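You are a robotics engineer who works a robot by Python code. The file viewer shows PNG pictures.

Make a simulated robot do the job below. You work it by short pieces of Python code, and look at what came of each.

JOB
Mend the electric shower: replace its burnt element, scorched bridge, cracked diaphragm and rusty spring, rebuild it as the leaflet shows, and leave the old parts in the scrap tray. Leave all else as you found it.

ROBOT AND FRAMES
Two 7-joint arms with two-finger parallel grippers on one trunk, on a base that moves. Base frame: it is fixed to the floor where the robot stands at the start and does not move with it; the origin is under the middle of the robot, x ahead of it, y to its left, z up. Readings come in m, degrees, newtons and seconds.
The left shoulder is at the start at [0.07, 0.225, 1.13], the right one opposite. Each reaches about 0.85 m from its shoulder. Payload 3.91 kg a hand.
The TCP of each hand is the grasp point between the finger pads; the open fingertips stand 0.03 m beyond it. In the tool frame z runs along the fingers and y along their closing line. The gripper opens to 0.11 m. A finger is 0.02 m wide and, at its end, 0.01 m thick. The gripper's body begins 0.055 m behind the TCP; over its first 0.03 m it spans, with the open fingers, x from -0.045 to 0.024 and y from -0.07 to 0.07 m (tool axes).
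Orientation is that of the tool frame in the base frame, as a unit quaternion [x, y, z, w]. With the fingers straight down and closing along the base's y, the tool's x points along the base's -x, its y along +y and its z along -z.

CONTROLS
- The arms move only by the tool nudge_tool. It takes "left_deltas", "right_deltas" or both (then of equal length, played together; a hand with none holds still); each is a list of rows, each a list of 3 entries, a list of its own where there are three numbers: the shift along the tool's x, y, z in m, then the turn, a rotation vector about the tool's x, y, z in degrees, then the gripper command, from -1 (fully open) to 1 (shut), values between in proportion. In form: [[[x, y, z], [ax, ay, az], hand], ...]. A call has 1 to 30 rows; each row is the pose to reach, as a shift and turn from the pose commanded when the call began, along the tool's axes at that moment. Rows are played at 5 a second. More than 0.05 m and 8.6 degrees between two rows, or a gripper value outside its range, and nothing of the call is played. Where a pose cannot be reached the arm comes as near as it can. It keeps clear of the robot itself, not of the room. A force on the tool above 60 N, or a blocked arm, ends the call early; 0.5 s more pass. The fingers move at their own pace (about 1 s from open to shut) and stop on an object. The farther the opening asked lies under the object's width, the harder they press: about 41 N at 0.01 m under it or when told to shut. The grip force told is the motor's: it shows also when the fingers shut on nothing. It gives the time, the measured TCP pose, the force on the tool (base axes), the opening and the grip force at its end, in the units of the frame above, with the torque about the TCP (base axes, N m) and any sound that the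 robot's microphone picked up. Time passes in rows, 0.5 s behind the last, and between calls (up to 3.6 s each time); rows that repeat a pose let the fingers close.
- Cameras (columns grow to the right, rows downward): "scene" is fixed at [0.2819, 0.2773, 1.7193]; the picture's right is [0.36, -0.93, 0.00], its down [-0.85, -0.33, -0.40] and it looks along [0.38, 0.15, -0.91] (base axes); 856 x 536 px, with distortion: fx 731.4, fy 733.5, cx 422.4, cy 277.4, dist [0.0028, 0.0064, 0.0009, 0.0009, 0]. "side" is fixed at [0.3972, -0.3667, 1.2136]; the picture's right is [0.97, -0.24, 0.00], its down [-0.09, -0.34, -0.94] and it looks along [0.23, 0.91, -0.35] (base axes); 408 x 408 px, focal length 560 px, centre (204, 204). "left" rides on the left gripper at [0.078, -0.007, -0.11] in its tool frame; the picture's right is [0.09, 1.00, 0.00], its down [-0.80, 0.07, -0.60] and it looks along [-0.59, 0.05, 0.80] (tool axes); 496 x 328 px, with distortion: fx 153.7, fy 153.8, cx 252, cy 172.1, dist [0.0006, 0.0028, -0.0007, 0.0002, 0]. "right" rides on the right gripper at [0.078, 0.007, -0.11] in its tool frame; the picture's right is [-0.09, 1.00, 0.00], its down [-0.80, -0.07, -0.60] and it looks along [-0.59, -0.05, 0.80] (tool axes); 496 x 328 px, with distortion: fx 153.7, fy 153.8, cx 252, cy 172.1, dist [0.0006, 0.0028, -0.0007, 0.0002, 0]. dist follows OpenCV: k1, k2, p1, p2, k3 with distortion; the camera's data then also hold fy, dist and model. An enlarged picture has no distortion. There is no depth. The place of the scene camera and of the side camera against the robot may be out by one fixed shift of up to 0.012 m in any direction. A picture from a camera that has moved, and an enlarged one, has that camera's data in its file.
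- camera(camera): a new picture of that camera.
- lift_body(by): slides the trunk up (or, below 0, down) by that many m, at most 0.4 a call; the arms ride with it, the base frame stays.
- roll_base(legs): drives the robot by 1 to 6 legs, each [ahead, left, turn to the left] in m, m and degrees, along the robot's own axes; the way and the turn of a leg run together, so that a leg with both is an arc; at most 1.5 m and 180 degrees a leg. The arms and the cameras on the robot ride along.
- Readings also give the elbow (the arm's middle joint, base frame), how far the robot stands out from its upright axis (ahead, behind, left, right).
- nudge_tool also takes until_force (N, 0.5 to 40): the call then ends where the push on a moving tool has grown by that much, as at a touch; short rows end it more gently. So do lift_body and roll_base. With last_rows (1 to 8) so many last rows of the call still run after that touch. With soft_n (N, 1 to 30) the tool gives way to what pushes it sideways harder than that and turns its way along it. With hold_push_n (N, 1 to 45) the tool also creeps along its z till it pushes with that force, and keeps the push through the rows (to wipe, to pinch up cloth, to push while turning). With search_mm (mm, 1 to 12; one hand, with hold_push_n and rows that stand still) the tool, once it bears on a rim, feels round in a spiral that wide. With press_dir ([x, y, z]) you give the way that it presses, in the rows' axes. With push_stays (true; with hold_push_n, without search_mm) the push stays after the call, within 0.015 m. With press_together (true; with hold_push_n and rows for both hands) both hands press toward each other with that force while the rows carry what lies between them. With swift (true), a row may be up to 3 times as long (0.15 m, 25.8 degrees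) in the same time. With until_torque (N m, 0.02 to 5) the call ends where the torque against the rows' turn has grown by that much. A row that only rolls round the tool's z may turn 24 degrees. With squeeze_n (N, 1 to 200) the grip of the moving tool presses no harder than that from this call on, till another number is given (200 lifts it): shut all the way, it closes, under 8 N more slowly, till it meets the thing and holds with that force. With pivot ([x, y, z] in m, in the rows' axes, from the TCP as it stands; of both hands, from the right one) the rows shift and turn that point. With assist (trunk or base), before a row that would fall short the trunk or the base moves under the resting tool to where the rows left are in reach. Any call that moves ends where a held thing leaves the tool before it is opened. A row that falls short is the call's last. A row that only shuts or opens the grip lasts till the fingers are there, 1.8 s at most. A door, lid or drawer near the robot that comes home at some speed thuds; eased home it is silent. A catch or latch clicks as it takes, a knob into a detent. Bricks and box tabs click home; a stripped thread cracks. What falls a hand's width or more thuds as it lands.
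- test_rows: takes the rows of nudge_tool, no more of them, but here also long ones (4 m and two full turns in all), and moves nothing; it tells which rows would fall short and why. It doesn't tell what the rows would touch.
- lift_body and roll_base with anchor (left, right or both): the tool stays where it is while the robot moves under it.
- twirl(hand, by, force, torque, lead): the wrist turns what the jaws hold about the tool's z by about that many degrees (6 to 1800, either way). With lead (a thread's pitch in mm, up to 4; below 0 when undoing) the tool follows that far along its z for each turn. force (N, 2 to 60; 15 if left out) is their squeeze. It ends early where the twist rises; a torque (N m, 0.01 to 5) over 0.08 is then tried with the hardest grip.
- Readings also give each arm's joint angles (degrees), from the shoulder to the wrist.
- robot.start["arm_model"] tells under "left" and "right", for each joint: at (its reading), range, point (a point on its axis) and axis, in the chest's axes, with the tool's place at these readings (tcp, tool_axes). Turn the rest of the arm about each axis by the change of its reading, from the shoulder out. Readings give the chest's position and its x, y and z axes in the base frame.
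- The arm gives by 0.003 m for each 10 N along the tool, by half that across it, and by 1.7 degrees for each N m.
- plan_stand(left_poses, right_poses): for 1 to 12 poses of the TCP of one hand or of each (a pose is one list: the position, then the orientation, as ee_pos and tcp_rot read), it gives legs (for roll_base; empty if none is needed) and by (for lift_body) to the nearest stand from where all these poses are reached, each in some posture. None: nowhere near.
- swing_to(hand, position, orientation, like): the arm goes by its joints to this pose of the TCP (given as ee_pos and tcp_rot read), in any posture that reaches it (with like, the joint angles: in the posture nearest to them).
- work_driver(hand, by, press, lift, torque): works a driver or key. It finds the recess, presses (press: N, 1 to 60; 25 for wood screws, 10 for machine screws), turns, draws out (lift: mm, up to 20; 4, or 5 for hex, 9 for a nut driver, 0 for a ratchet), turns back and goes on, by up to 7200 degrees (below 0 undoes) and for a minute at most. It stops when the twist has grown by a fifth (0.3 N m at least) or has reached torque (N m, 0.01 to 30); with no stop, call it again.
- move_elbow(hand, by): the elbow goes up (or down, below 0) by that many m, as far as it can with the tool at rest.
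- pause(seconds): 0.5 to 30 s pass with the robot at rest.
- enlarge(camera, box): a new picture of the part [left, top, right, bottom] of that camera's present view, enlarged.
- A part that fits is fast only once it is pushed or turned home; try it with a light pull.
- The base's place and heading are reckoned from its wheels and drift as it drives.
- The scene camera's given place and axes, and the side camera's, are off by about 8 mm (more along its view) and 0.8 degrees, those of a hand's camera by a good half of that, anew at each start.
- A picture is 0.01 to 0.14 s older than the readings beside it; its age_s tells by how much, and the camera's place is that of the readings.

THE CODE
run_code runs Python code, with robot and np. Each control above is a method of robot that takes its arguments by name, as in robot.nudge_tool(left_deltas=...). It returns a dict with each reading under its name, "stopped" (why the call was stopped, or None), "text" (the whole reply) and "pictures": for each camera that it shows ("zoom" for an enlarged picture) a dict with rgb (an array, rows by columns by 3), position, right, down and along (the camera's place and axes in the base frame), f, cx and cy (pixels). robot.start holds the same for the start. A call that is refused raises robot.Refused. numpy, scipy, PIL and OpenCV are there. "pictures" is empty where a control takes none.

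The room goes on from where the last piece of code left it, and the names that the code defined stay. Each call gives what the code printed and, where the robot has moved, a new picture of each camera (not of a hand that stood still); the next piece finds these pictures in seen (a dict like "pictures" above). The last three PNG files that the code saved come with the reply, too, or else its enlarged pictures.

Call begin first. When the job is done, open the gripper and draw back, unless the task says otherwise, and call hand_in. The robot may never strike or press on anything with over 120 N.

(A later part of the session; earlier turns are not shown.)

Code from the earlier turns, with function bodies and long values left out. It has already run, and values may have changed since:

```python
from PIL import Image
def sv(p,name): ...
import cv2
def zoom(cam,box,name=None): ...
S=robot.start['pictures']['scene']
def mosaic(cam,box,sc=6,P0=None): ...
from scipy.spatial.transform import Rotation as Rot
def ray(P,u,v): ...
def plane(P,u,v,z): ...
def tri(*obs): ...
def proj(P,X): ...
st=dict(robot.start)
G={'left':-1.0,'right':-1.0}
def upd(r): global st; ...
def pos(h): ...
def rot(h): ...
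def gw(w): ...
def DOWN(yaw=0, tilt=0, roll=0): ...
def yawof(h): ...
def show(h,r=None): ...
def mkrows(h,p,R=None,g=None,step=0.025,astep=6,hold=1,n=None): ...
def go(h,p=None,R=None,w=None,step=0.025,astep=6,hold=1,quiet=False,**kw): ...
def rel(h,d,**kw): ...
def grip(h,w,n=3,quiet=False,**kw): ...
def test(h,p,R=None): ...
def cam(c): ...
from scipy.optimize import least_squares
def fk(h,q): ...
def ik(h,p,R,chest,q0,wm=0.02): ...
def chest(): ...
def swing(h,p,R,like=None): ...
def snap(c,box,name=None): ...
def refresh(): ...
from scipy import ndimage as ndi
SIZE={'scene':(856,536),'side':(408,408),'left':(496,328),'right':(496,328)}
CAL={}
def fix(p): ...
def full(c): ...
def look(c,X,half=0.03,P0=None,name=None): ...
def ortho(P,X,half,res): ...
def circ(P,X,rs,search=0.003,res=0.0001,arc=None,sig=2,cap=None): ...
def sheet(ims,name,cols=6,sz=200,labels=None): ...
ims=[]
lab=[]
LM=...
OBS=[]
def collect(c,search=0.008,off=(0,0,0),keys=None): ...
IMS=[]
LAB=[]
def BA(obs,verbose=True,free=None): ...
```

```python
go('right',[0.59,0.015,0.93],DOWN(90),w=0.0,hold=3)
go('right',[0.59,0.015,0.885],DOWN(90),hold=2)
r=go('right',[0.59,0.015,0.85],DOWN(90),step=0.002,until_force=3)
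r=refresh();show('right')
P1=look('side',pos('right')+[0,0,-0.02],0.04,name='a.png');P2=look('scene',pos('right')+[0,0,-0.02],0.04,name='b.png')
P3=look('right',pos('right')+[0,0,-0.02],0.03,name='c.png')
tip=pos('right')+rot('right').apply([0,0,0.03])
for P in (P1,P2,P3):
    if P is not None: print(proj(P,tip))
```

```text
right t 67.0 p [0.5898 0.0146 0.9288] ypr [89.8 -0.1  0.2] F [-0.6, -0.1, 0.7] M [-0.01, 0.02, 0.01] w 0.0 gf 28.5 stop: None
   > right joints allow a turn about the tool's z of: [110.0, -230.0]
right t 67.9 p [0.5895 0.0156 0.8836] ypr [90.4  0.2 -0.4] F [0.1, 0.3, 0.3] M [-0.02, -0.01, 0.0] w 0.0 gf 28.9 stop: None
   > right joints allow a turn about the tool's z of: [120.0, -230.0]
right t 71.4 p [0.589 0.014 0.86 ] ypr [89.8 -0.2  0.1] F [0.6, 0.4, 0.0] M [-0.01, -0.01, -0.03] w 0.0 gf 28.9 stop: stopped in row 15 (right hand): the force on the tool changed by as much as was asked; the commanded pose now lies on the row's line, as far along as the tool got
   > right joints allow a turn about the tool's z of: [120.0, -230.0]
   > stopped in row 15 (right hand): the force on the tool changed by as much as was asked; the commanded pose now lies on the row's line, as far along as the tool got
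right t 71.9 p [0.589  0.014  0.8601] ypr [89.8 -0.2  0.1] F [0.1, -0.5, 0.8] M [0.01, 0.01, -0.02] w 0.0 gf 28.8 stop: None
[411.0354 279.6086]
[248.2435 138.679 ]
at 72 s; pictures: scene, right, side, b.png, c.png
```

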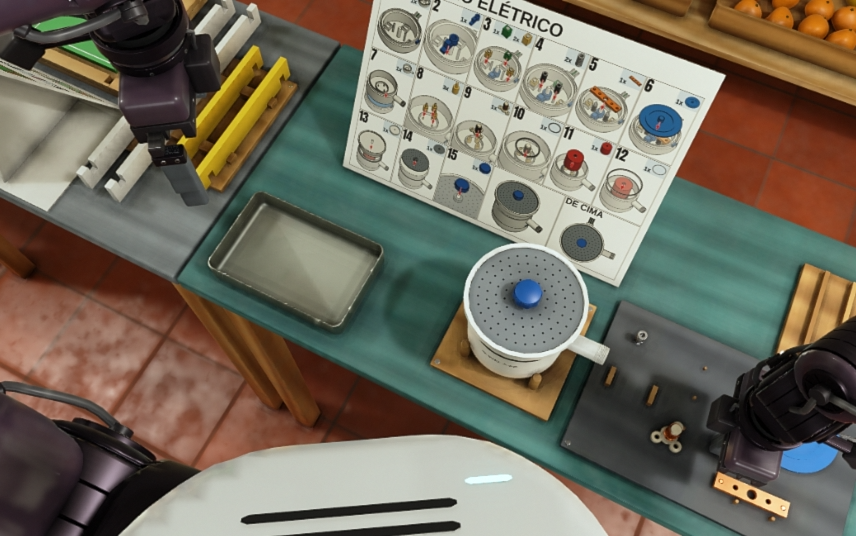

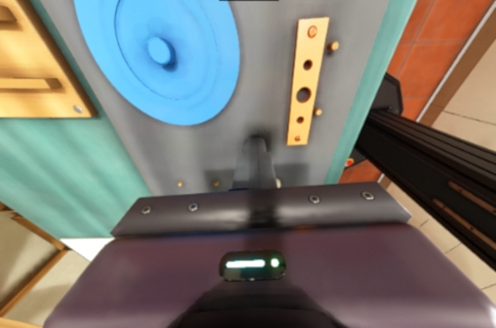

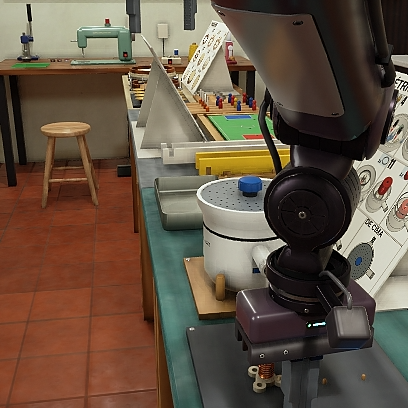

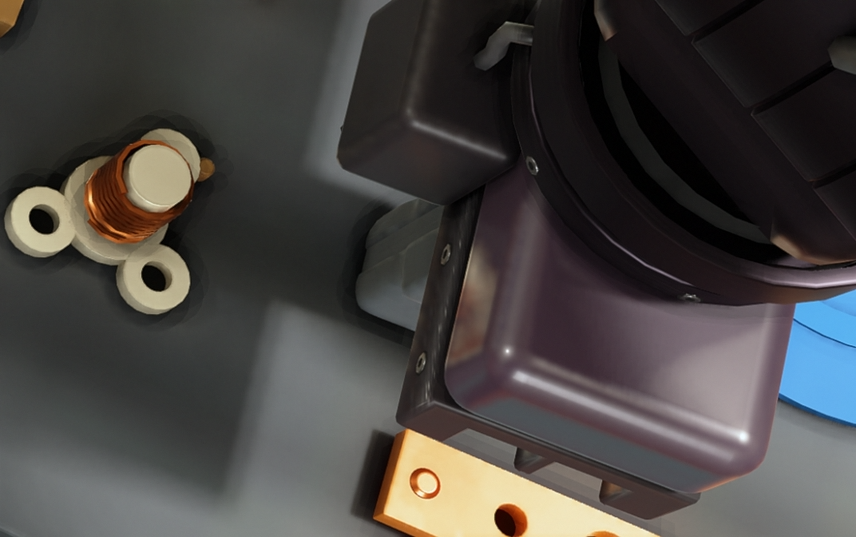

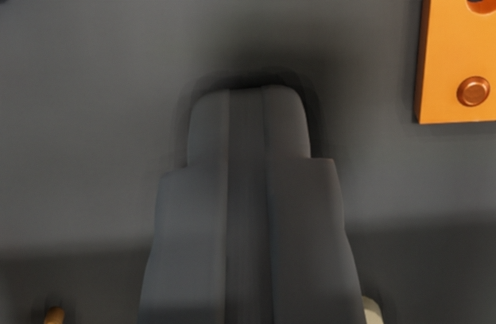

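```python
go('right',[0.59,0.015,0.95],DOWN(90),quiet=True)
go('right',[0.57,0.05,1.06],DOWN(77),w=0.05,hold=5)
def draw(P,pts,name,col=(255,0,0),sc=1):
    im=P['rgb'].copy()
    if sc!=1: im=cv2.resize(im,None,fx=sc,fy=sc,interpolation=cv2.INTER_CUBIC)
    for X in np.atleast_2d(pts):
        u,v=(proj(P,X)+.5)*sc-.5
        if abs(u)<5000 and abs(v)<5000: cv2.drawMarker(im,(int(round(u)),int(round(v))),col,cv2.MARKER_CROSS,7,1)
    if name: Image.fromarray(im).save(name)
    return im
def fingers(h):
    w=st[h+'_grip_width']/2
    return pos(h)+rot(h).apply([[x,s*(w+t),z] for x in(-.01,.01) for s in(-1,1) for t in(0,.01) for z in(.03,0)])
P=look('side',pos('right')+[0,0,0.005],0.055);draw(P,fingers('right'),'a.png',sc=2.5)
P=look('right',pos('right')+[0,0,-0.02],0.035);draw(P,fingers('right'),'b.png',sc=2.5)
P=look('scene',pos('right')+[0,0,-0.01],0.035);draw(P,fingers('right'),'c.png');
```

```text
right t 75.2 p [0.5684 0.0498 1.0602] ypr [77.4 -0.  -0.3] F [-1.3, 0.7, 0.2] M [0.0, -0.01, 0.01] w 0.0503 gf 0.1 stop: None
   > right joints allow a turn about the tool's z of: [90.0, -250.0]
at 75 s; pictures: scene, right, side, a.png, b.png, c.png
```

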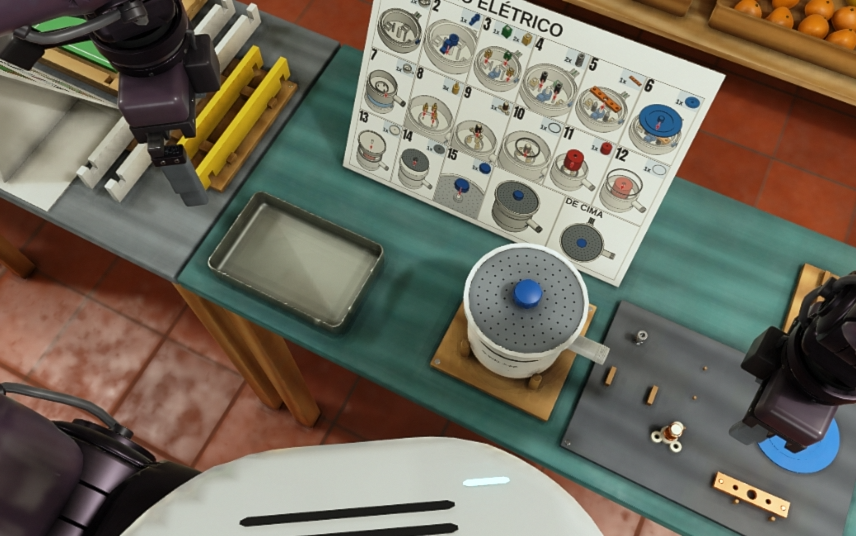

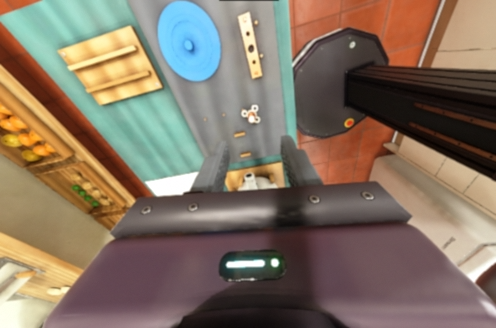

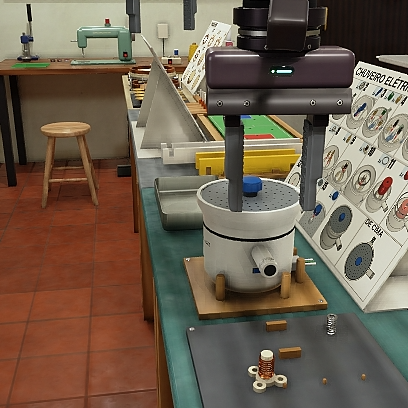

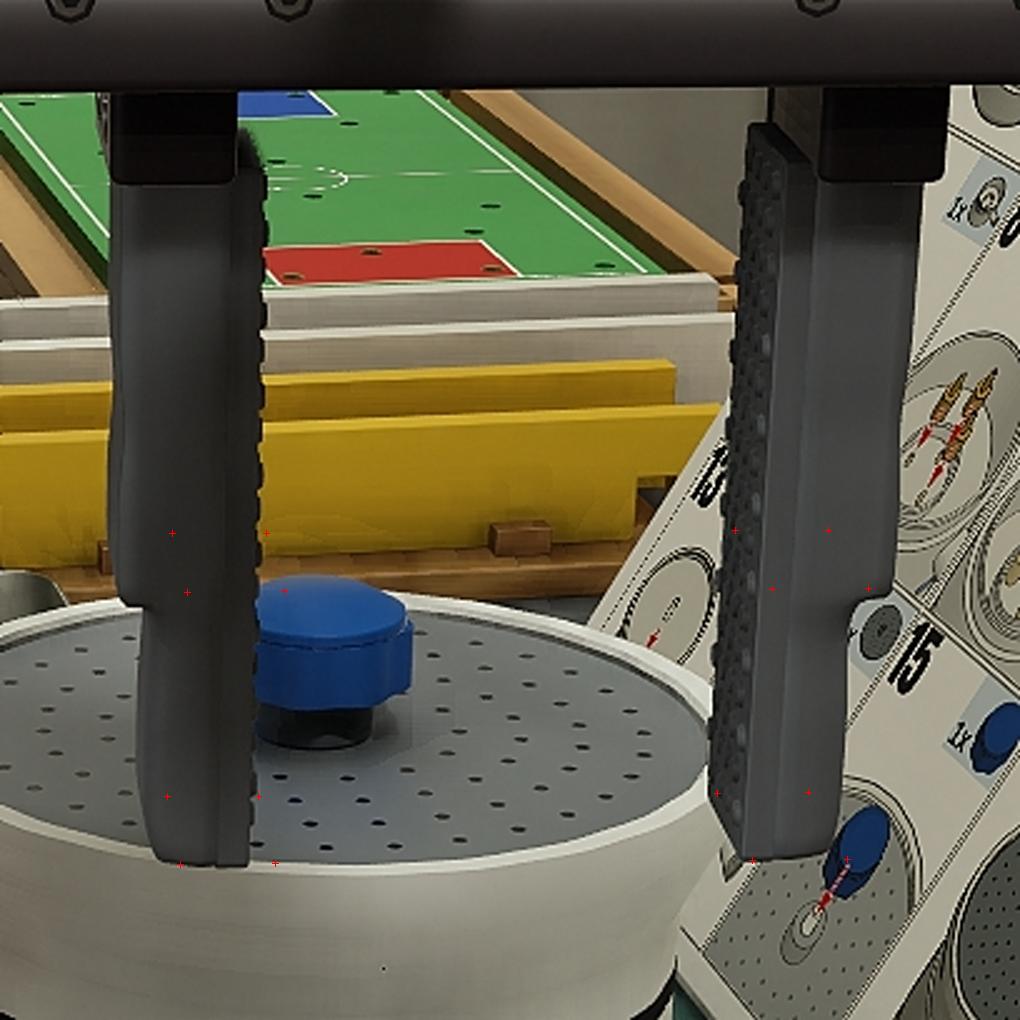

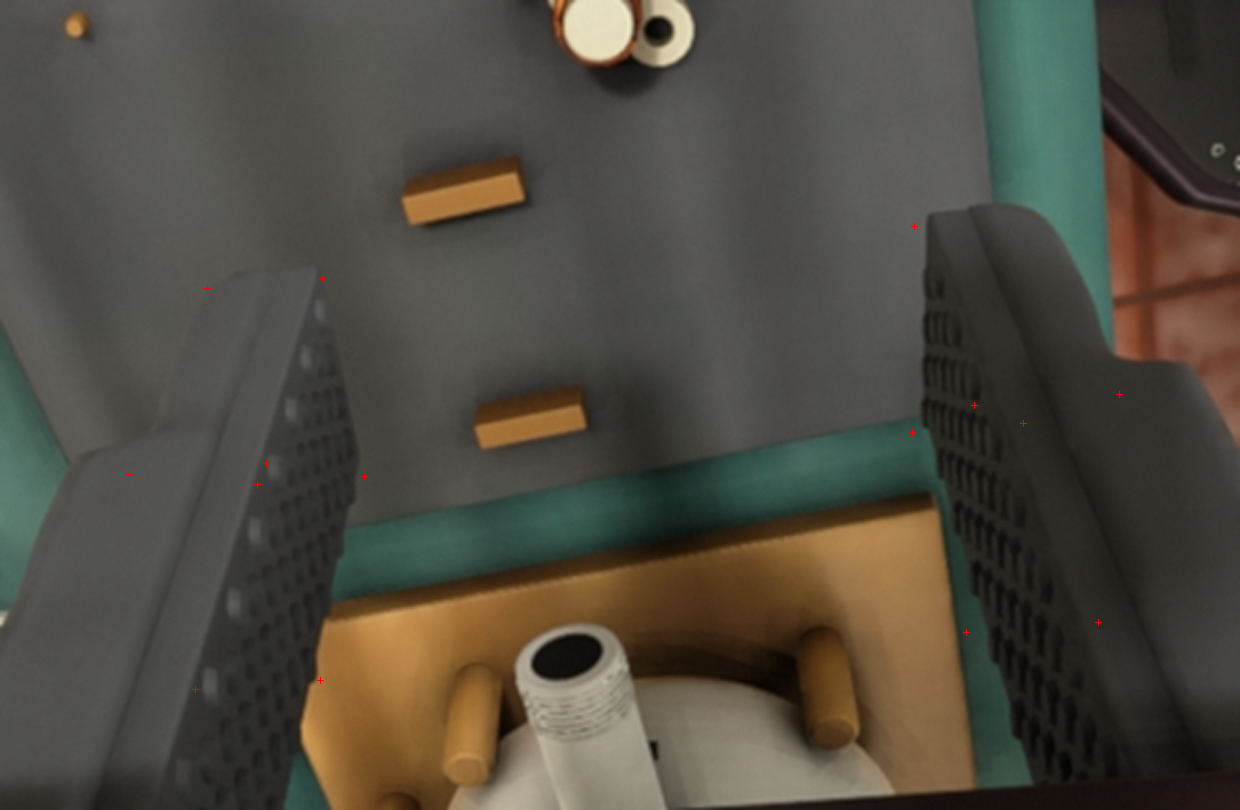

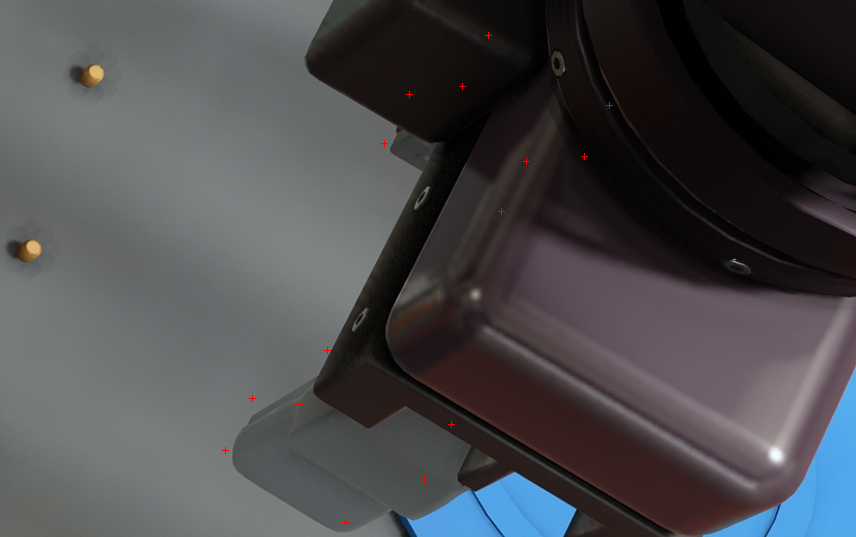

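```python
go('right',[0.62,0.29,1.07],DOWN(80),w=0.07,hold=4)
X0=np.array([0.629,0.286,0.955])
Ph=look('right',X0,0.075);Ps=look('side',X0-[0,0,0.05],0.09);
go('right',[0.62,0.10,1.10],DOWN(80),hold=2,quiet=True)
Pc=look('scene',X0,0.075)
def circ3(Ps,X,rs,search=0.006,res=0.00025,it=3,name='a.png',arcs=None,sz=400):
    X=np.array(X,float)
    for k in range(it):
        o=[circ(P,X,rs,search,res,arc=(arcs[i] if arcs else None),sig=1.5) for i,P in enumerate(Ps)]
        X,e=tri(*[(P,*proj(P,c[0])) for P,c in zip(Ps,o)]);search=max(search/2,0.002)
    print(X,(e*1000).round(1),[(round(c[1],4),round(c[2],2)) for c in o])
    if name: sheet([c[3] for c in o],name,cols=len(o),sz=sz)
    return X
Xr=circ3([Ph,Ps,Pc],X0,np.arange(0.061,0.0645,0.0005),search=0.01)
def side_meas(P,C,uv):
    # point on the vertical plane through C that faces the camera
    n=C-P['position'];n[2]=0;n/=np.linalg.norm(n);o,d=ray(P,*uv);X=o+d*((C-o)@n)/(d@n)
    return (X-C)@np.array([n[1],-n[0],0]),X[2]
Pk=look('side',Xr+[0,0,0.008],0.02);draw(Pk,[Xr+[0,0,z] for z in(0,.005,.01,.015,.02,.025)],'b.png',sc=2)
```

```text
right t 78.8 p [0.6215 0.29   1.0733] ypr [79.6 -0.2  0.3] F [0.4, 0.7, 0.9] M [-0.02, 0.01, 0.0] w 0.0704 gf 0.1 stop: None
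   > right joints allow a turn about the tool's z of: [70.0, -300.0]
[0.6292 0.2863 0.9547] [0.5 0.7 0.2] [(np.float64(0.0645), np.float64(1.02)), (np.float64(0.0645), np.float64(0.8)), (np.float64(0.0645), np.float64(1.13))]
at 81 s; pictures: scene, right, side, a.png, b.png
```

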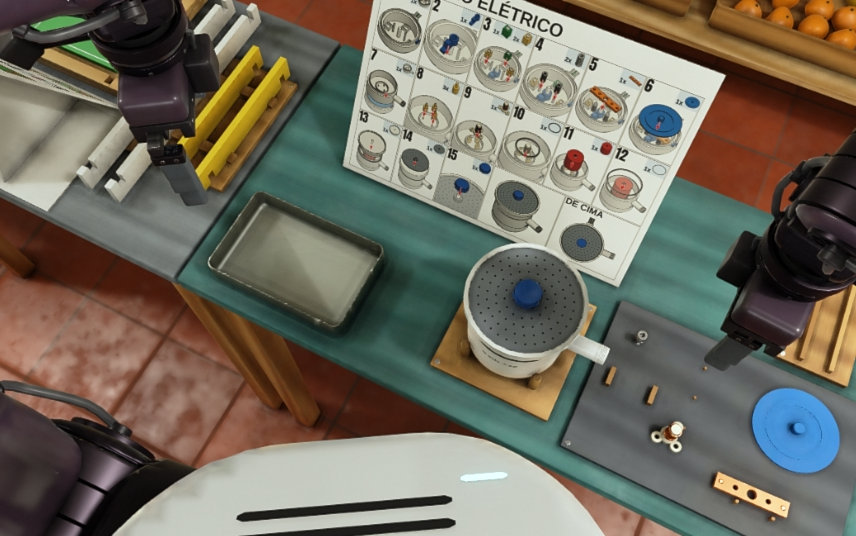

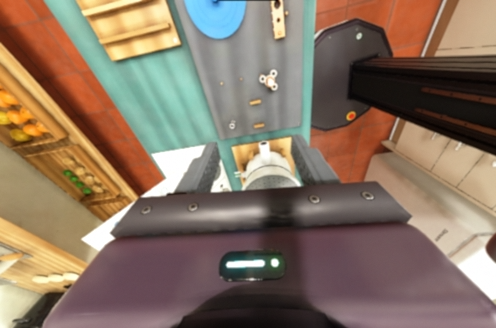

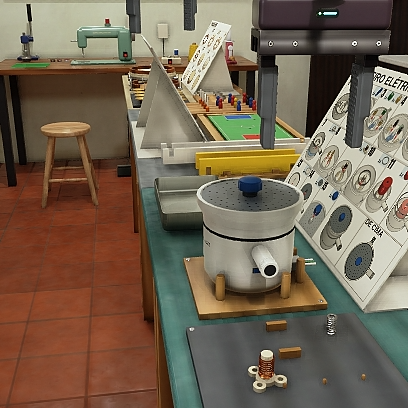

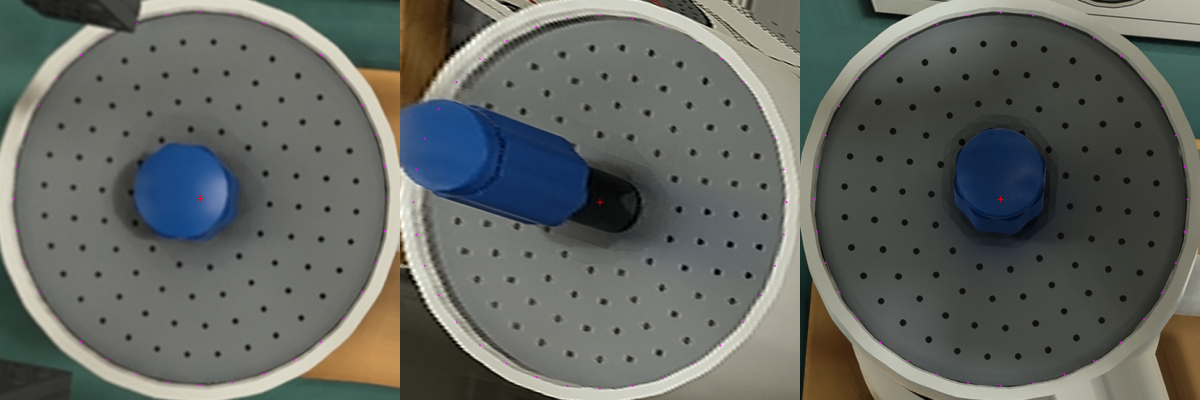

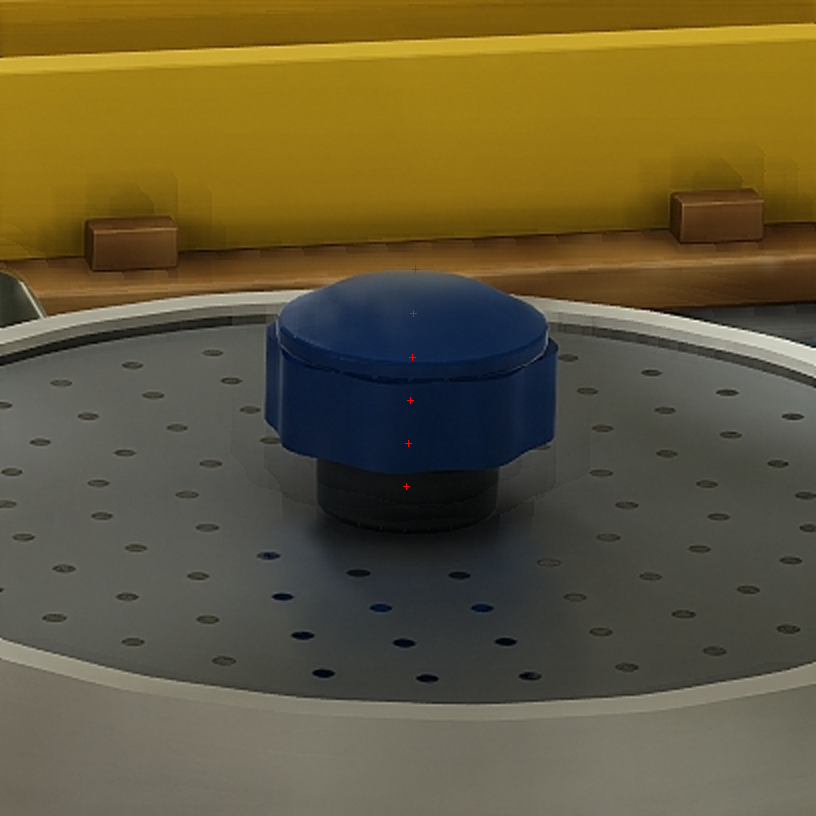

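```python
go('right',[0.50,-0.12,1.12],DOWN(80),hold=2,quiet=True)
def benchmap(name='a.png',z=0.82,C=(0.72,0.25),half=0.5):
    P=full('scene');res=0.0007
    im=ortho(P,np.array([C[0],C[1],z]),half,res).copy();n=im.shape[0]//2
    for x in np.arange(0.4,1.05,0.05):
        i=int(n-(x-C[0])/res);cv2.line(im,(0,i),(2*n,i),(255,255,0) if round(x*20)%2==0 else (120,120,0),1);cv2.putText(im,f'{x:.2f}',(2,i-2),0,.5,(255,255,255),1)
    for y in np.arange(-0.2,0.76,0.05):
        j=int(n-(y-C[1])/res);cv2.line(im,(j,0),(j,2*n),(255,255,0) if round(y*20)%2==0 else (120,120,0),1);cv2.putText(im,f'{y:.2f}',(j+2,int(n+0.27/res)),0,.5,(255,255,255),1)
    Image.fromarray(im[int(n-.28/res):int(n+.28/res)]).save(name)
benchmap()
```

```text
at 84 s; pictures: scene, right, side, a.png
```

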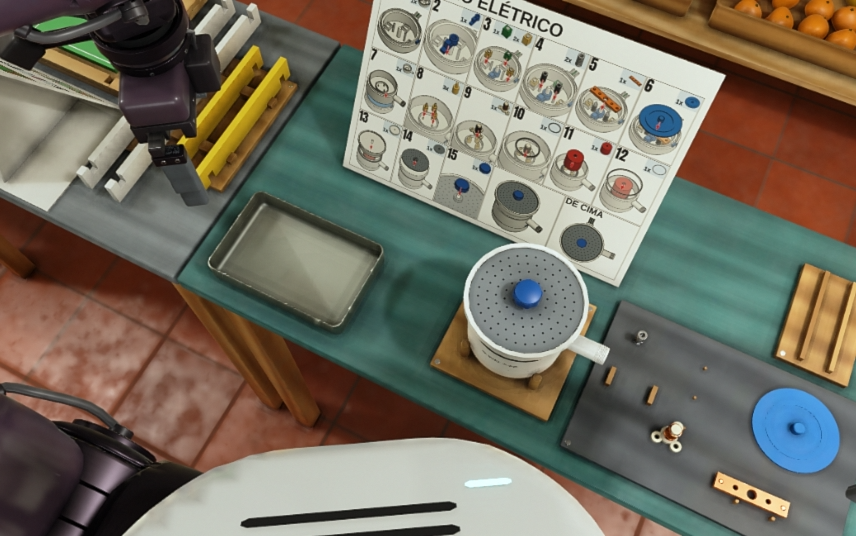

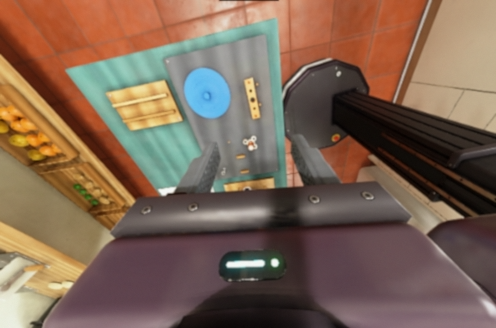

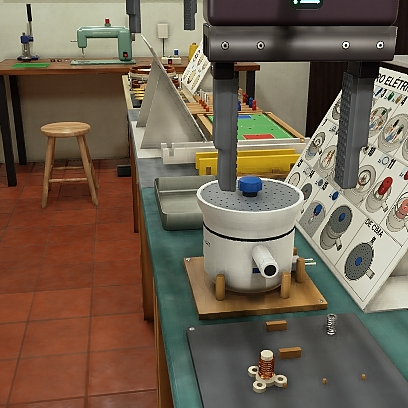

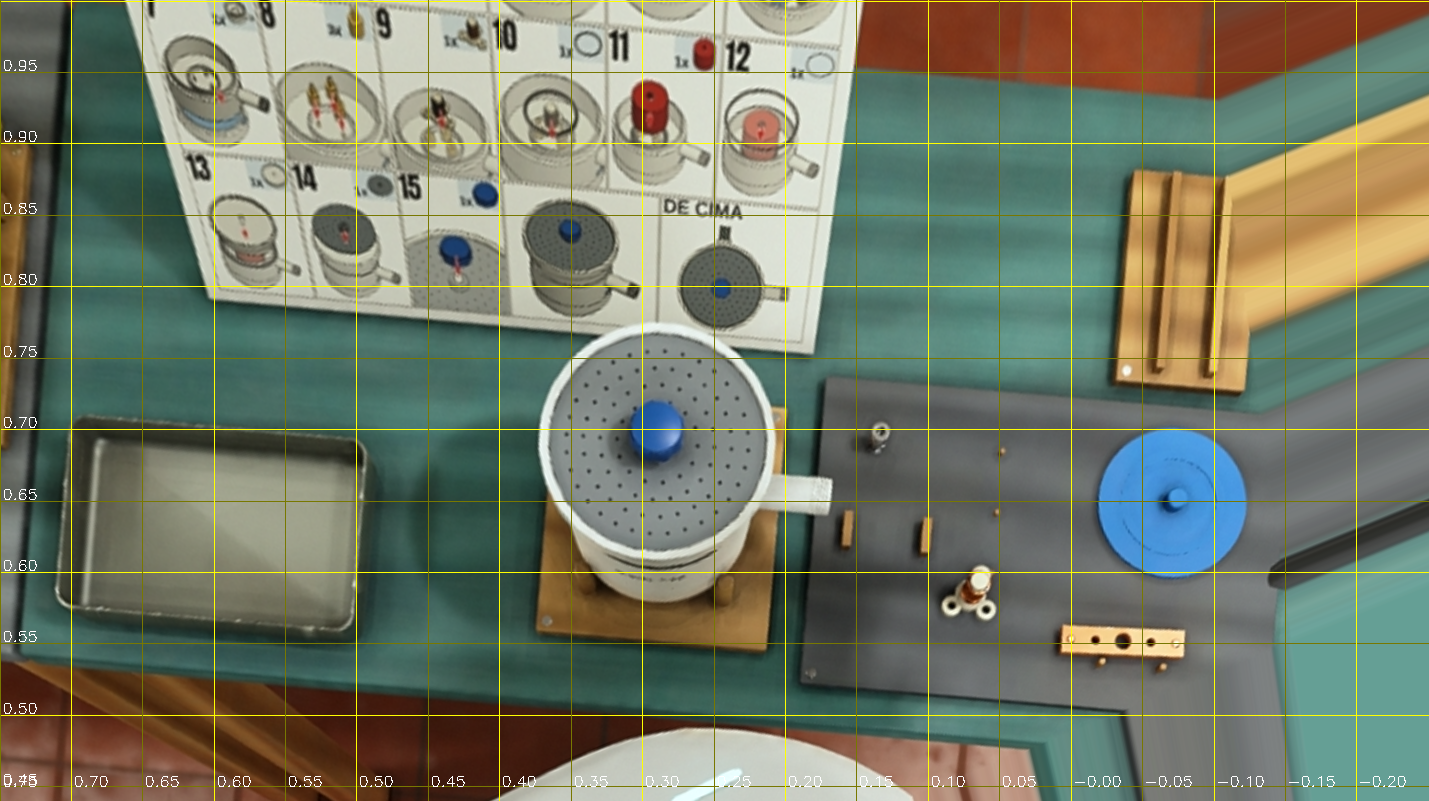

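```python
AX=np.array([0.6292,0.2863]);YW=85.5
def fine(h,p,R,tol=0.0005,n=3,**kw):
    for i in range(n):
        r=go(h,p,R,hold=2,quiet=True,**kw)
        if r['stopped']: break
        r=refresh()
        if np.linalg.norm(pos(h)-p)<tol and np.degrees((rot(h).inv()*R).magnitude())<0.35: break
    show(h);return r
go('right',[0.62,0.15,1.08],DOWN(YW),w=0.05,quiet=True)
fine('right',[*AX,1.03],DOWN(YW))
go('right',[*AX,0.996],DOWN(YW),step=0.006,until_force=4)
fine('right',[*AX,0.994],DOWN(YW))
def views(X,half=0.035,h='right',pts=None,cams=None,sc=1.6):
    ims=[]
    for c in cams or ['side',h]:
        P=look(c,X,half)
        if P is None: continue
        im=draw(P,pts if pts is not None else [X],None,sc=520/P['rgb'].shape[0]);ims.append(im[:520]);V[c]=P
    Image.fromarray(np.hstack(ims)).save('v.png')
V={}
views([*AX,0.972])
```

```text
right t 91.5 p [0.6308 0.287  1.0299] ypr [85.4 -0.2 -0.1] F [-0.3, -0.6, 0.3] M [0.02, -0.01, 0.01] w 0.0504 gf 0.0 stop: None
right t 93.3 p [0.627  0.2851 0.9965] ypr [85.7 -0.2  0. ] F [-0.4, 0.3, -0.6] M [0.0, -0.03, 0.0] w 0.0504 gf 0.0 stop: None
   > right joints allow a turn about the tool's z of: [80.0, -290.0]
right t 96.9 p [0.6303 0.2871 0.9946] ypr [85.2 -0.2  0. ] F [-0.2, 0.5, -0.2] M [0.0, 0.0, -0.01] w 0.0504 gf 0.1 stop: None
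at 97 s; pictures: scene, right, side, v.png
```

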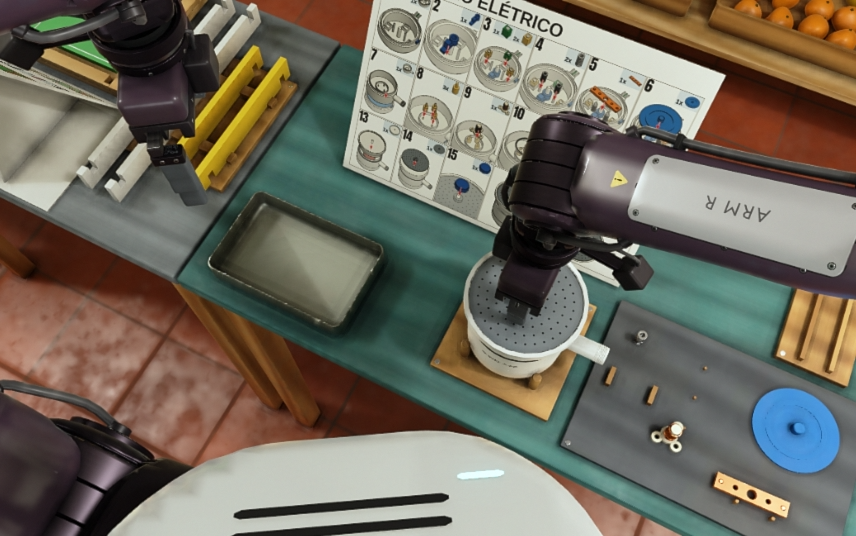

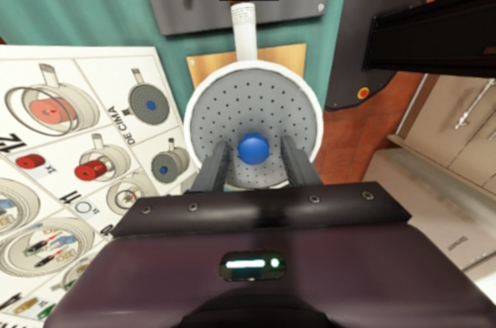

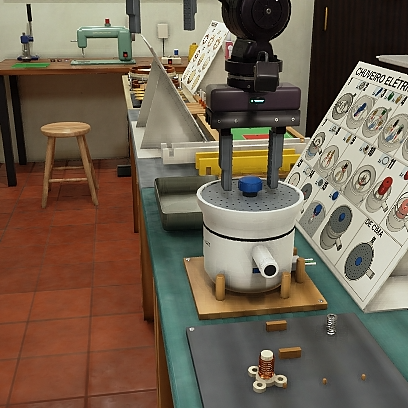

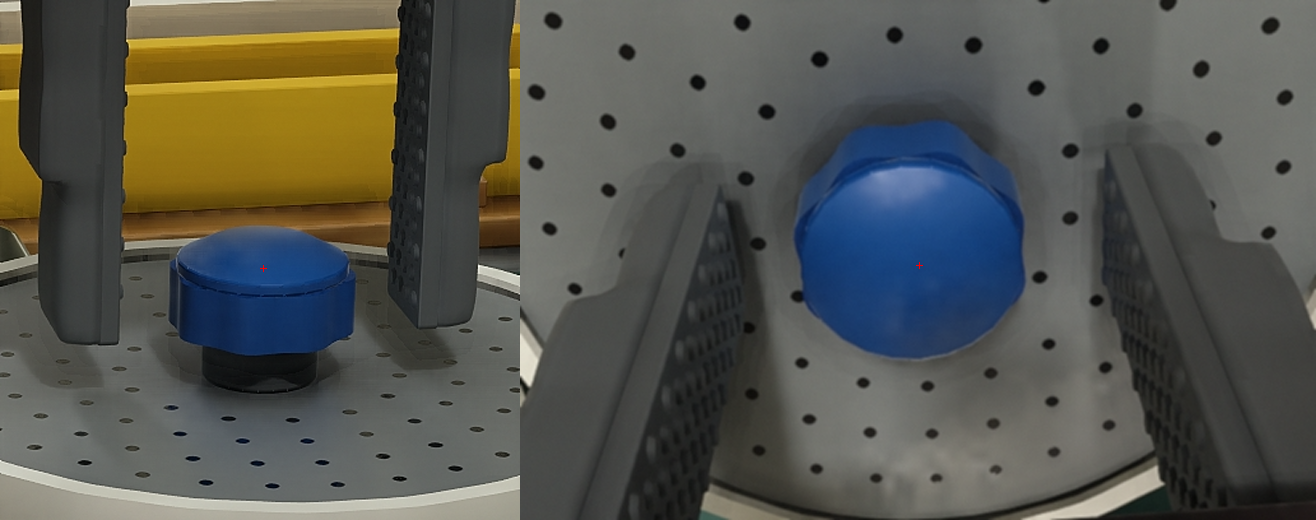

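```python
def step(h,d,a=(0,0,0),n=1,hold=1,**kw):
    dt=rot(h).inv().apply(np.array(d,float));at=rot(h).inv().apply(np.array(a,float))
    rows=[[list(map(float,dt*i/n)),list(map(float,at*i/n)),G[h]] for i in range(1,n+1)]
    return upd(robot.nudge_tool(**{h+'_deltas':rows+[rows[-1]]*hold},**kw))
box=[210,85,293,140]
P0=fix(snap('right',box));g0=np.float32(cv2.cvtColor(P0['rgb'],cv2.COLOR_RGB2GRAY));p0=pos('right');c0=P0['position'].copy()
cmd=np.zeros(3)
for d in [[.0005,0,0]]*3+[[-.0005,0,0]]*6+[[.0005,0,0]]*3+[[0,0,0]]*2+[[0,.001,0]]*2+[[0,-.001,0]]*2+[[0,0,.002]]*2+[[0,0,-.002]]*2:
    r=step('right',d,hold=2);cmd+=d
    P=fix(snap('right',box));g=np.float32(cv2.cvtColor(P['rgb'],cv2.COLOR_RGB2GRAY))
    t=g0[70:230,120:380];m=cv2.matchTemplate(g,t,cv2.TM_CCOEFF_NORMED);_,_,_,loc=cv2.minMaxLoc(m)
    a=plane(P0,250,150,0.953);b=plane(P0,250+loc[0]-120,150+loc[1]-70,0.953)
    print((cmd*1e3).round(1),((pos('right')-p0)*1e3).round(1),yawof('right').round(1),'vis',((a-b)[:2]*1e3).round(1),'cam',((P['position']-c0)*1e3).round(1),r['chest position'])
```

```text
[0.5 0.  0. ] [-0.3  0.2 -1.1] [85.2 -0.2  0. ] vis [0.7 0.3] cam [ 1.9  0.5 -2.6] [0.1885, 0.2684, 1.252]
[1. 0. 0.] [ 0.2  0.  -0.7] [85.2 -0.2  0. ] vis [1.3 0.2] cam [ 1.5  1.2 -0.9] [0.1885, 0.2684, 1.252]
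[1.5 0.  0. ] [ 1.1  0.6 -0.5] [85.2 -0.2  0. ] vis [ 0.9 -0.3] cam [ 1.5 -0.6 -1.4] [0.1885, 0.2684, 1.252]
[1. 0. 0.] [ 1.   0.6 -0.6] [85.2 -0.2  0. ] vis [ 0.9 -0.3] cam [ 1.5 -0.5 -1.5] [0.1885, 0.2684, 1.252]
[0.5 0.  0. ] [-0.4 -1.3 -0.9] [85.2 -0.2  0. ] vis [ 0.4 -1.2] cam [ 0.4 -2.2 -2.1] [0.1885, 0.2683, 1.252]
[0. 0. 0.] [-0.4 -1.3 -0.9] [85.2 -0.2  0. ] vis [ 0.4 -1.2] cam [ 0.4 -2.1 -2.1] [0.1885, 0.2684, 1.252]
[-0.5  0.   0. ] [-1.8 -0.6  0.2] [85.7 -0.2  0.2] vis [-1.  -0.3] cam [-0.2  0.8 -1.7] [0.1885, 0.2684, 1.252]
[-1.  0.  0.] [-1.8 -0.6  0.4] [85.7  0.   0.2] vis [-1.  -0.1] cam [-0.3  0.8 -1.5] [0.1885, 0.2684, 1.252]
[-1.5  0.   0. ] [-1.7 -0.7  0.4] [85.7  0.   0.2] vis [-0.9 -0.3] cam [-0.2  0.8 -1.5] [0.1885, 0.2684, 1.252]
[-1.  0.  0.] [-1.7 -0.7  0.4] [85.7  0.   0.2] vis [-1.  -0.3] cam [-0.3  0.8 -1.5] [0.1885, 0.2684, 1.252]
[-0.5  0.   0. ] [-1.6 -0.8 -0.7] [85.7  0.   0.2] vis [-0.3 -0.7] cam [ 0.3  0.4 -0.8] [0.1885, 0.2684, 1.252]
[0. 0. 0.] [ 0.  -1.6  0.4] [85.7  0.   0.2] vis [ 0.2 -0.5] cam [ 0.7 -0.4  0.4] [0.1885, 0.2684, 1.252]
[0. 0. 0.] [ 0.  -1.6  0.3] [85.7  0.   0.2] vis [ 0.2 -0.5] cam [ 0.7 -0.4  0.3] [0.1885, 0.2684, 1.252]
[0. 0. 0.] [ 0.  -1.6  0.3] [85.7  0.   0.2] vis [ 0.2 -0.5] cam [ 0.7 -0.4  0.3] [0.1885, 0.2684, 1.252]
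[0. 1. 0.] [-0.7  1.1  0.3] [85.7  0.   0.2] vis [0.3 0.1] cam [ 0.5  0.  -0.2] [0.1885, 0.2684, 1.252]
[0. 2. 0.] [-1.2  0.1  0. ] [85.7  0.   0.2] vis [-0.3  0.8] cam [ 0.5  1.3 -0.4] [0.1885, 0.2684, 1.252]
[0. 1. 0.] [-1.1  0.8  0.2] [85.7  0.   0.2] vis [-0.2 -0.3] cam [-1.2  1.7 -0.9] [0.1885, 0.2684, 1.252]
[0. 0. 0.] [ 0.1 -1.5 -0.3] [85.7  0.   0.2] vis [-0.5 -0.8] cam [ 0.6  0.6 -1.2] [0.1885, 0.2684, 1.252]
[0. 0. 2.] [-1.8 -0.2  3.4] [85.7 -0.1  0.1] vis [-0.   0.8] cam [0.4 0.9 1.2] [0.1884, 0.2684, 1.252]
[0. 0. 4.] [-0.7 -0.7  3.7] [85.7 -0.1  0.1] vis [-0.3  0.4] cam [-1.6  0.1  3.2] [0.1884, 0.2683, 1.252]
[0. 0. 2.] [ 1.  -1.8  3.1] [85.7  0.   0.2] vis [ 0.4 -0.4] cam [ 0.4 -1.2  1.9] [0.1885, 0.2684, 1.252]
[0. 0. 0.] [-0.4 -2.1  0. ] [85.7  0.   0.2] vis [ 0.9 -1.2] cam [ 0.6 -0.4 -1.4] [0.1886, 0.2684, 1.252]
at 113 s; pictures: scene, side, 274_zoom.png, 276_zoom.png, 278_zoom.png
```

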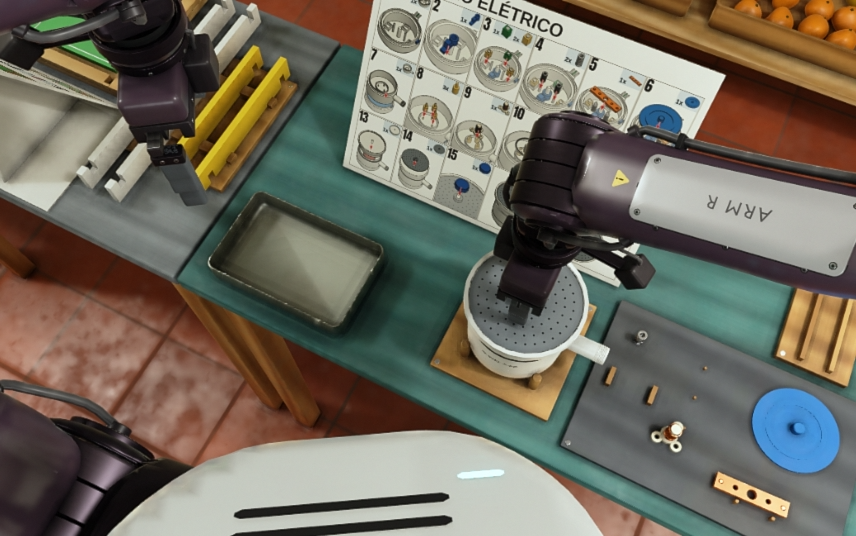

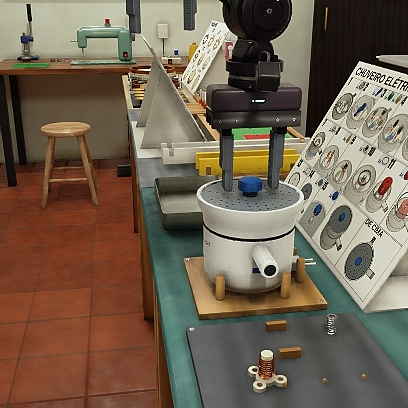

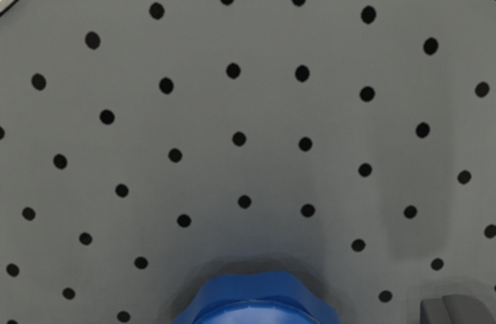

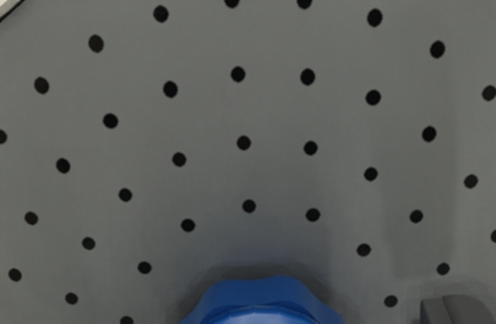

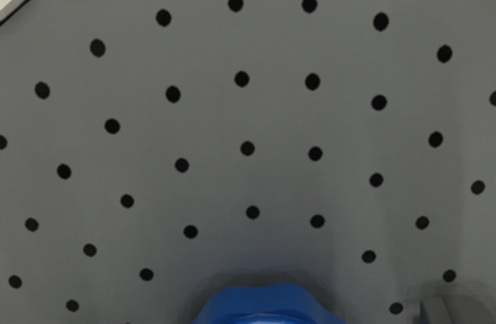

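```python
E={h:dict(p=pos(h),R=rot(h),n=1,last=pos(h)) for h in('left','right')}
E['right'].update(p=np.array([0.6298,0.2866,0.9944]),n=3)
def cp(h): return E[h]['p'].copy()
def cR(h): return E[h]['R']
def resync(h): E[h].update(p=pos(h),R=rot(h),n=1,last=pos(h))
def fuse(h,r):
    e=E[h];m=pos(h)
    if np.linalg.norm(r[h+'_force'])<2.5 and np.linalg.norm(m-e['last'])>0.0003:
        if np.linalg.norm(m-e['p'])>0.004: print('   !! estimate off',(m-e['p'])*1e3);e['n']=0
        e['n']=min(e['n']+1,5);k=1/e['n']
        e['p']=e['p']+k*(m-e['p']);e['R']=e['R']*Rot.from_rotvec(k*(e['R'].inv()*rot(h)).as_rotvec())
    e['last']=m
def play(h,rows,**kw):
    e=E[h];r=upd(robot.nudge_tool(**{h+'_deltas':rows},**kw))
    d=e['R'].apply(rows[-1][0]);a=Rot.from_rotvec(rows[-1][1],degrees=True)
    odd=any(k in kw for k in('hold_push_n','soft_n','assist','last_rows'))
    if 'out of reach' in r['text'] or odd or (r['stopped'] and 'on the row' not in r['stopped']): resync(h)
    elif r['stopped']:
        t=np.clip((pos(h)-e['p'])@d/max(d@d,1e-12),0,1);e['p']=e['p']+t*d;e['R']=e['R']*Rot.from_rotvec(a.as_rotvec()*t);e['n']=min(e['n'],3)
    else:
        e['p']=e['p']+d;e['R']=e['R']*a
        if np.linalg.norm(d)>0.1: e['n']=min(e['n'],2)
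        fuse(h,r)
    return r
def show(h,r=None):
    r=r or st
    print(h,'t',r['time_s'],'cmd',cp(h),'d',((np.array(r[h+'_ee_pos'])-cp(h))*1e3).round(1),'ypr',yawof(h).round(1),'F',r[h+'_force'],'M',r[h+'_moment'],'w',r[h+'_grip_width'],'gf',r[h+'_gripper_force'])
    known=('time_s','left_','right_','trunk travel','robot x','stands out','chest ','at ','left joints allow','right joints allow')
    for l in r['text'].split('\n'):
        if l.strip() and not l.startswith(known): print('   >',l[:260])
def mkrows(h,p,R=None,g=None,step=0.025,astep=6,hold=1,n=None):
    p0,R0=cp(h),cR(h)
    d=R0.inv().apply(np.array(p)-p0); a=np.zeros(3) if R is None else (R0.inv()*R).as_rotvec(degrees=True)
    n=n or int(max(1,np.ceil(np.linalg.norm(d)/step-1e-6),np.ceil(np.linalg.norm(a)/astep)))
    g=G[h] if g is None else g
    rows=[[list(map(float,d*i/n)),list(map(float,a*i/n)),g] for i in range(1,n+1)]
    return rows+[rows[-1]]*hold
def go(h,p=None,R=None,w=None,step=0.02,astep=5,hold=1,quiet=False,**kw):
    p=cp(h) if p is None else np.array(p,float)
    if w is not None: G[h]=gw(w)
    while True:
        rows=mkrows(h,p,R,None,step,astep,hold)
        r=play(h,rows[:30],**kw)
        bad=r['stopped'] or 'out of reach' in r['text']
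        if bad or len(rows)-hold<=30: break
    if not quiet or bad: show(h,r)
    return r
def rel(h,d,**kw): return go(h,cp(h)+np.array(d,float),**kw)
def grip(h,w,n=3,quiet=False,**kw):
    G[h]=gw(w); r=play(h,[[[0,0,0],[0,0,0],G[h]]]*n,**kw)
    if not quiet: show(h,r)
    return r
def must(r):
    if r['stopped'] or 'out of reach' in r['text']: raise RuntimeError('move ended early')
    return r
def weigh(h,s=1.5):
    r=upd(robot.pause(seconds=s));show(h,r);return np.array(r[h+'_force'])
def swing(h,p,R,like=None):
    if like is None: like=ik(h,np.array(p),R,chest(),np.array([90,20,-110,90,-65,0,90.]))[0]
    r=upd(robot.swing_to(hand=h,position=list(map(float,p)),orientation=list(map(float,R.as_quat())),like=list(map(float,like))))
    resync(h);show(h,r);print(r[h+'_joint angles'],np.round(like));return r
go('right',[0.6300,0.2866,0.9935],DOWN(YW));weigh('right')
grip('right',0.0,squeeze_n=20);weigh('right')
REC={'knob':dict(p=cp('right'),R=cR('right'),w=st['right_grip_width'])}
Pa=look('side',[*AX,0.91],0.09)
rel('right',[0,0,0.005],step=0.001,until_force=8);weigh('right')
Pb=look('side',[*AX,0.91],0.09)
Image.fromarray(cv2.resize(np.hstack([Pa['rgb'],Pb['rgb']]),None,fx=1.5,fy=1.5,interpolation=cv2.INTER_CUBIC)).save('a.png')
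```

```text
right t 114.0 cmd [0.6299 0.2861 0.9931] d [-0.2 -1.4 -1.3] ypr [85.4 -0.2 -0.1] F [0.1, 0.1, 1.3] M [-0.04, 0.0, -0.01] w 0.0504 gf 0.0
right t 115.5 cmd [0.6299 0.2861 0.9931] d [ 1.  -0.1 -0.5] ypr [85.4 -0.2 -0.1] F [-1.2, 0.4, 0.4] M [0.02, 0.0, 0.04] w 0.0504 gf 0.1
right t 117.4 cmd [0.6301 0.2861 0.993 ] d [ 0.7 -0.2 -0.1] ypr [85.4  0.   0. ] F [-1.1, 1.0, 1.4] M [-0.04, 0.19, -0.04] w 0.0298 gf 17.8
right t 118.9 cmd [0.6301 0.2861 0.993 ] d [ 0.8 -0.3 -0.1] ypr [85.4  0.   0. ] F [-0.8, 0.2, 1.1] M [-0.02, 0.15, 0.01] w 0.0298 gf 17.7
right t 120.3 cmd [0.6301 0.2861 0.998 ] d [ 0.1  1.2 -3. ] ypr [85.4 -0.  -0.2] F [-0.4, -0.5, -5.9] M [-0.03, 0.02, 0.0] w 0.0298 gf 17.9
right t 121.8 cmd [0.6301 0.2861 0.998 ] d [ 0.1  1.2 -3.1] ypr [85.4 -0.  -0.2] F [0.1, -0.2, -5.7] M [-0.01, 0.05, 0.0] w 0.0298 gf 17.9
at 122 s; pictures: scene, right, side, a.png
```

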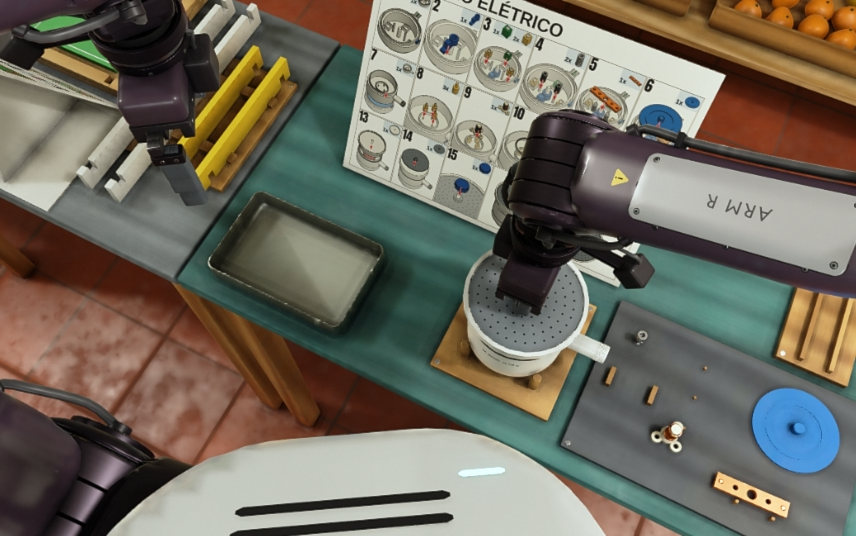

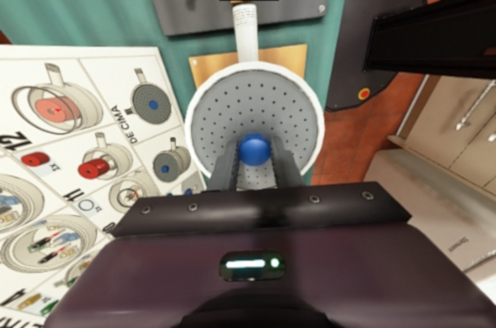

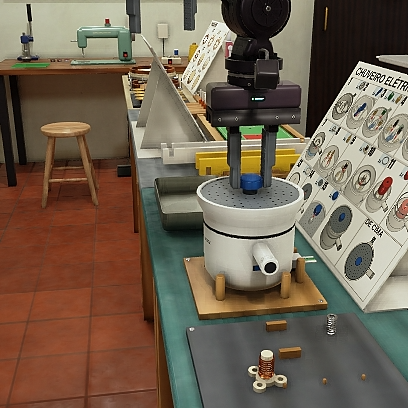

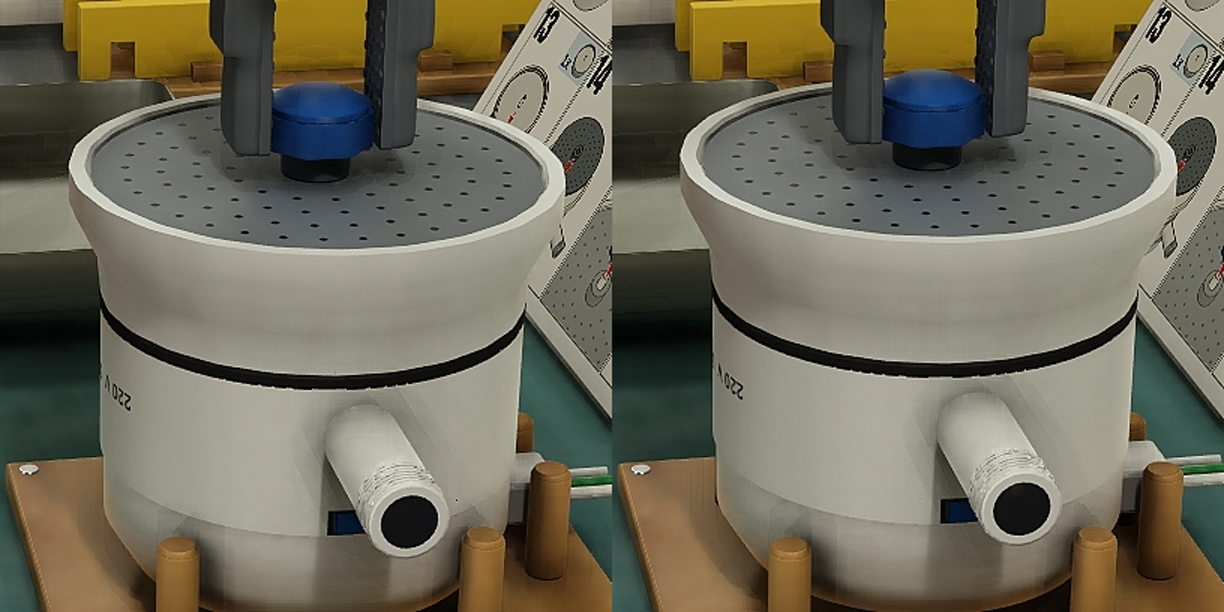

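```python
rel('right',[0,0,-0.005],step=0.001);weigh('right')
Pa=look('side',[*AX,0.91],0.09)
for k in range(3):
    r=go('right',None,Rot.from_euler('z',3,degrees=True)*cR('right'),astep=1,until_torque=0.25)
    if r['stopped']: break
weigh('right')
Pb=look('side',[*AX,0.91],0.09)
def pair(Ps,name='a.png',sc=1.5):
    Image.fromarray(cv2.resize(np.hstack([p['rgb'] for p in Ps]),None,fx=sc,fy=sc,interpolation=cv2.INTER_CUBIC)).save(name)
pair([Pa,Pb])
```

```text
right t 123.1 cmd [0.6303 0.2859 0.9932] d [ 0.8 -0.9  0.6] ypr [85.4 -0.  -0.2] F [-0.2, 0.3, -1.9] M [-0.04, 0.04, -0.01] w 0.0298 gf 17.9
right t 124.6 cmd [0.6303 0.2859 0.9932] d [ 0.7 -1.   0.6] ypr [85.4 -0.  -0.2] F [0.7, 0.5, -1.6] M [0.01, 0.05, -0.03] w 0.0298 gf 17.8
right t 125.9 cmd [0.6303 0.2857 0.9932] d [-0.  -0.5  0.1] ypr [88.1  0.2 -0.2] F [2.3, -0.5, 0.0] M [-0.03, -0.04, -0.08] w 0.0298 gf 17.4
right t 127.0 cmd [0.6303 0.2857 0.9932] d [ 0.1 -0.3  0.1] ypr [91.   0.2 -0.2] F [0.9, -1.3, 0.6] M [0.01, -0.05, -0.09] w 0.0298 gf 17.6
right t 127.9 cmd [0.6303 0.2857 0.9932] d [-0.  -0.7  0.1] ypr [94.4  0.1 -0.2] F [1.8, 0.0, 2.4] M [0.06, -0.06, -0.08] w 0.0298 gf 18.0
right t 129.4 cmd [0.6303 0.2857 0.9932] d [-0.  -0.8 -0. ] ypr [94.3  0.1 -0.2] F [1.5, 0.7, 1.9] M [0.06, -0.02, -0.04] w 0.0298 gf 17.9
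at 129 s; pictures: scene, right, side, a.png
```

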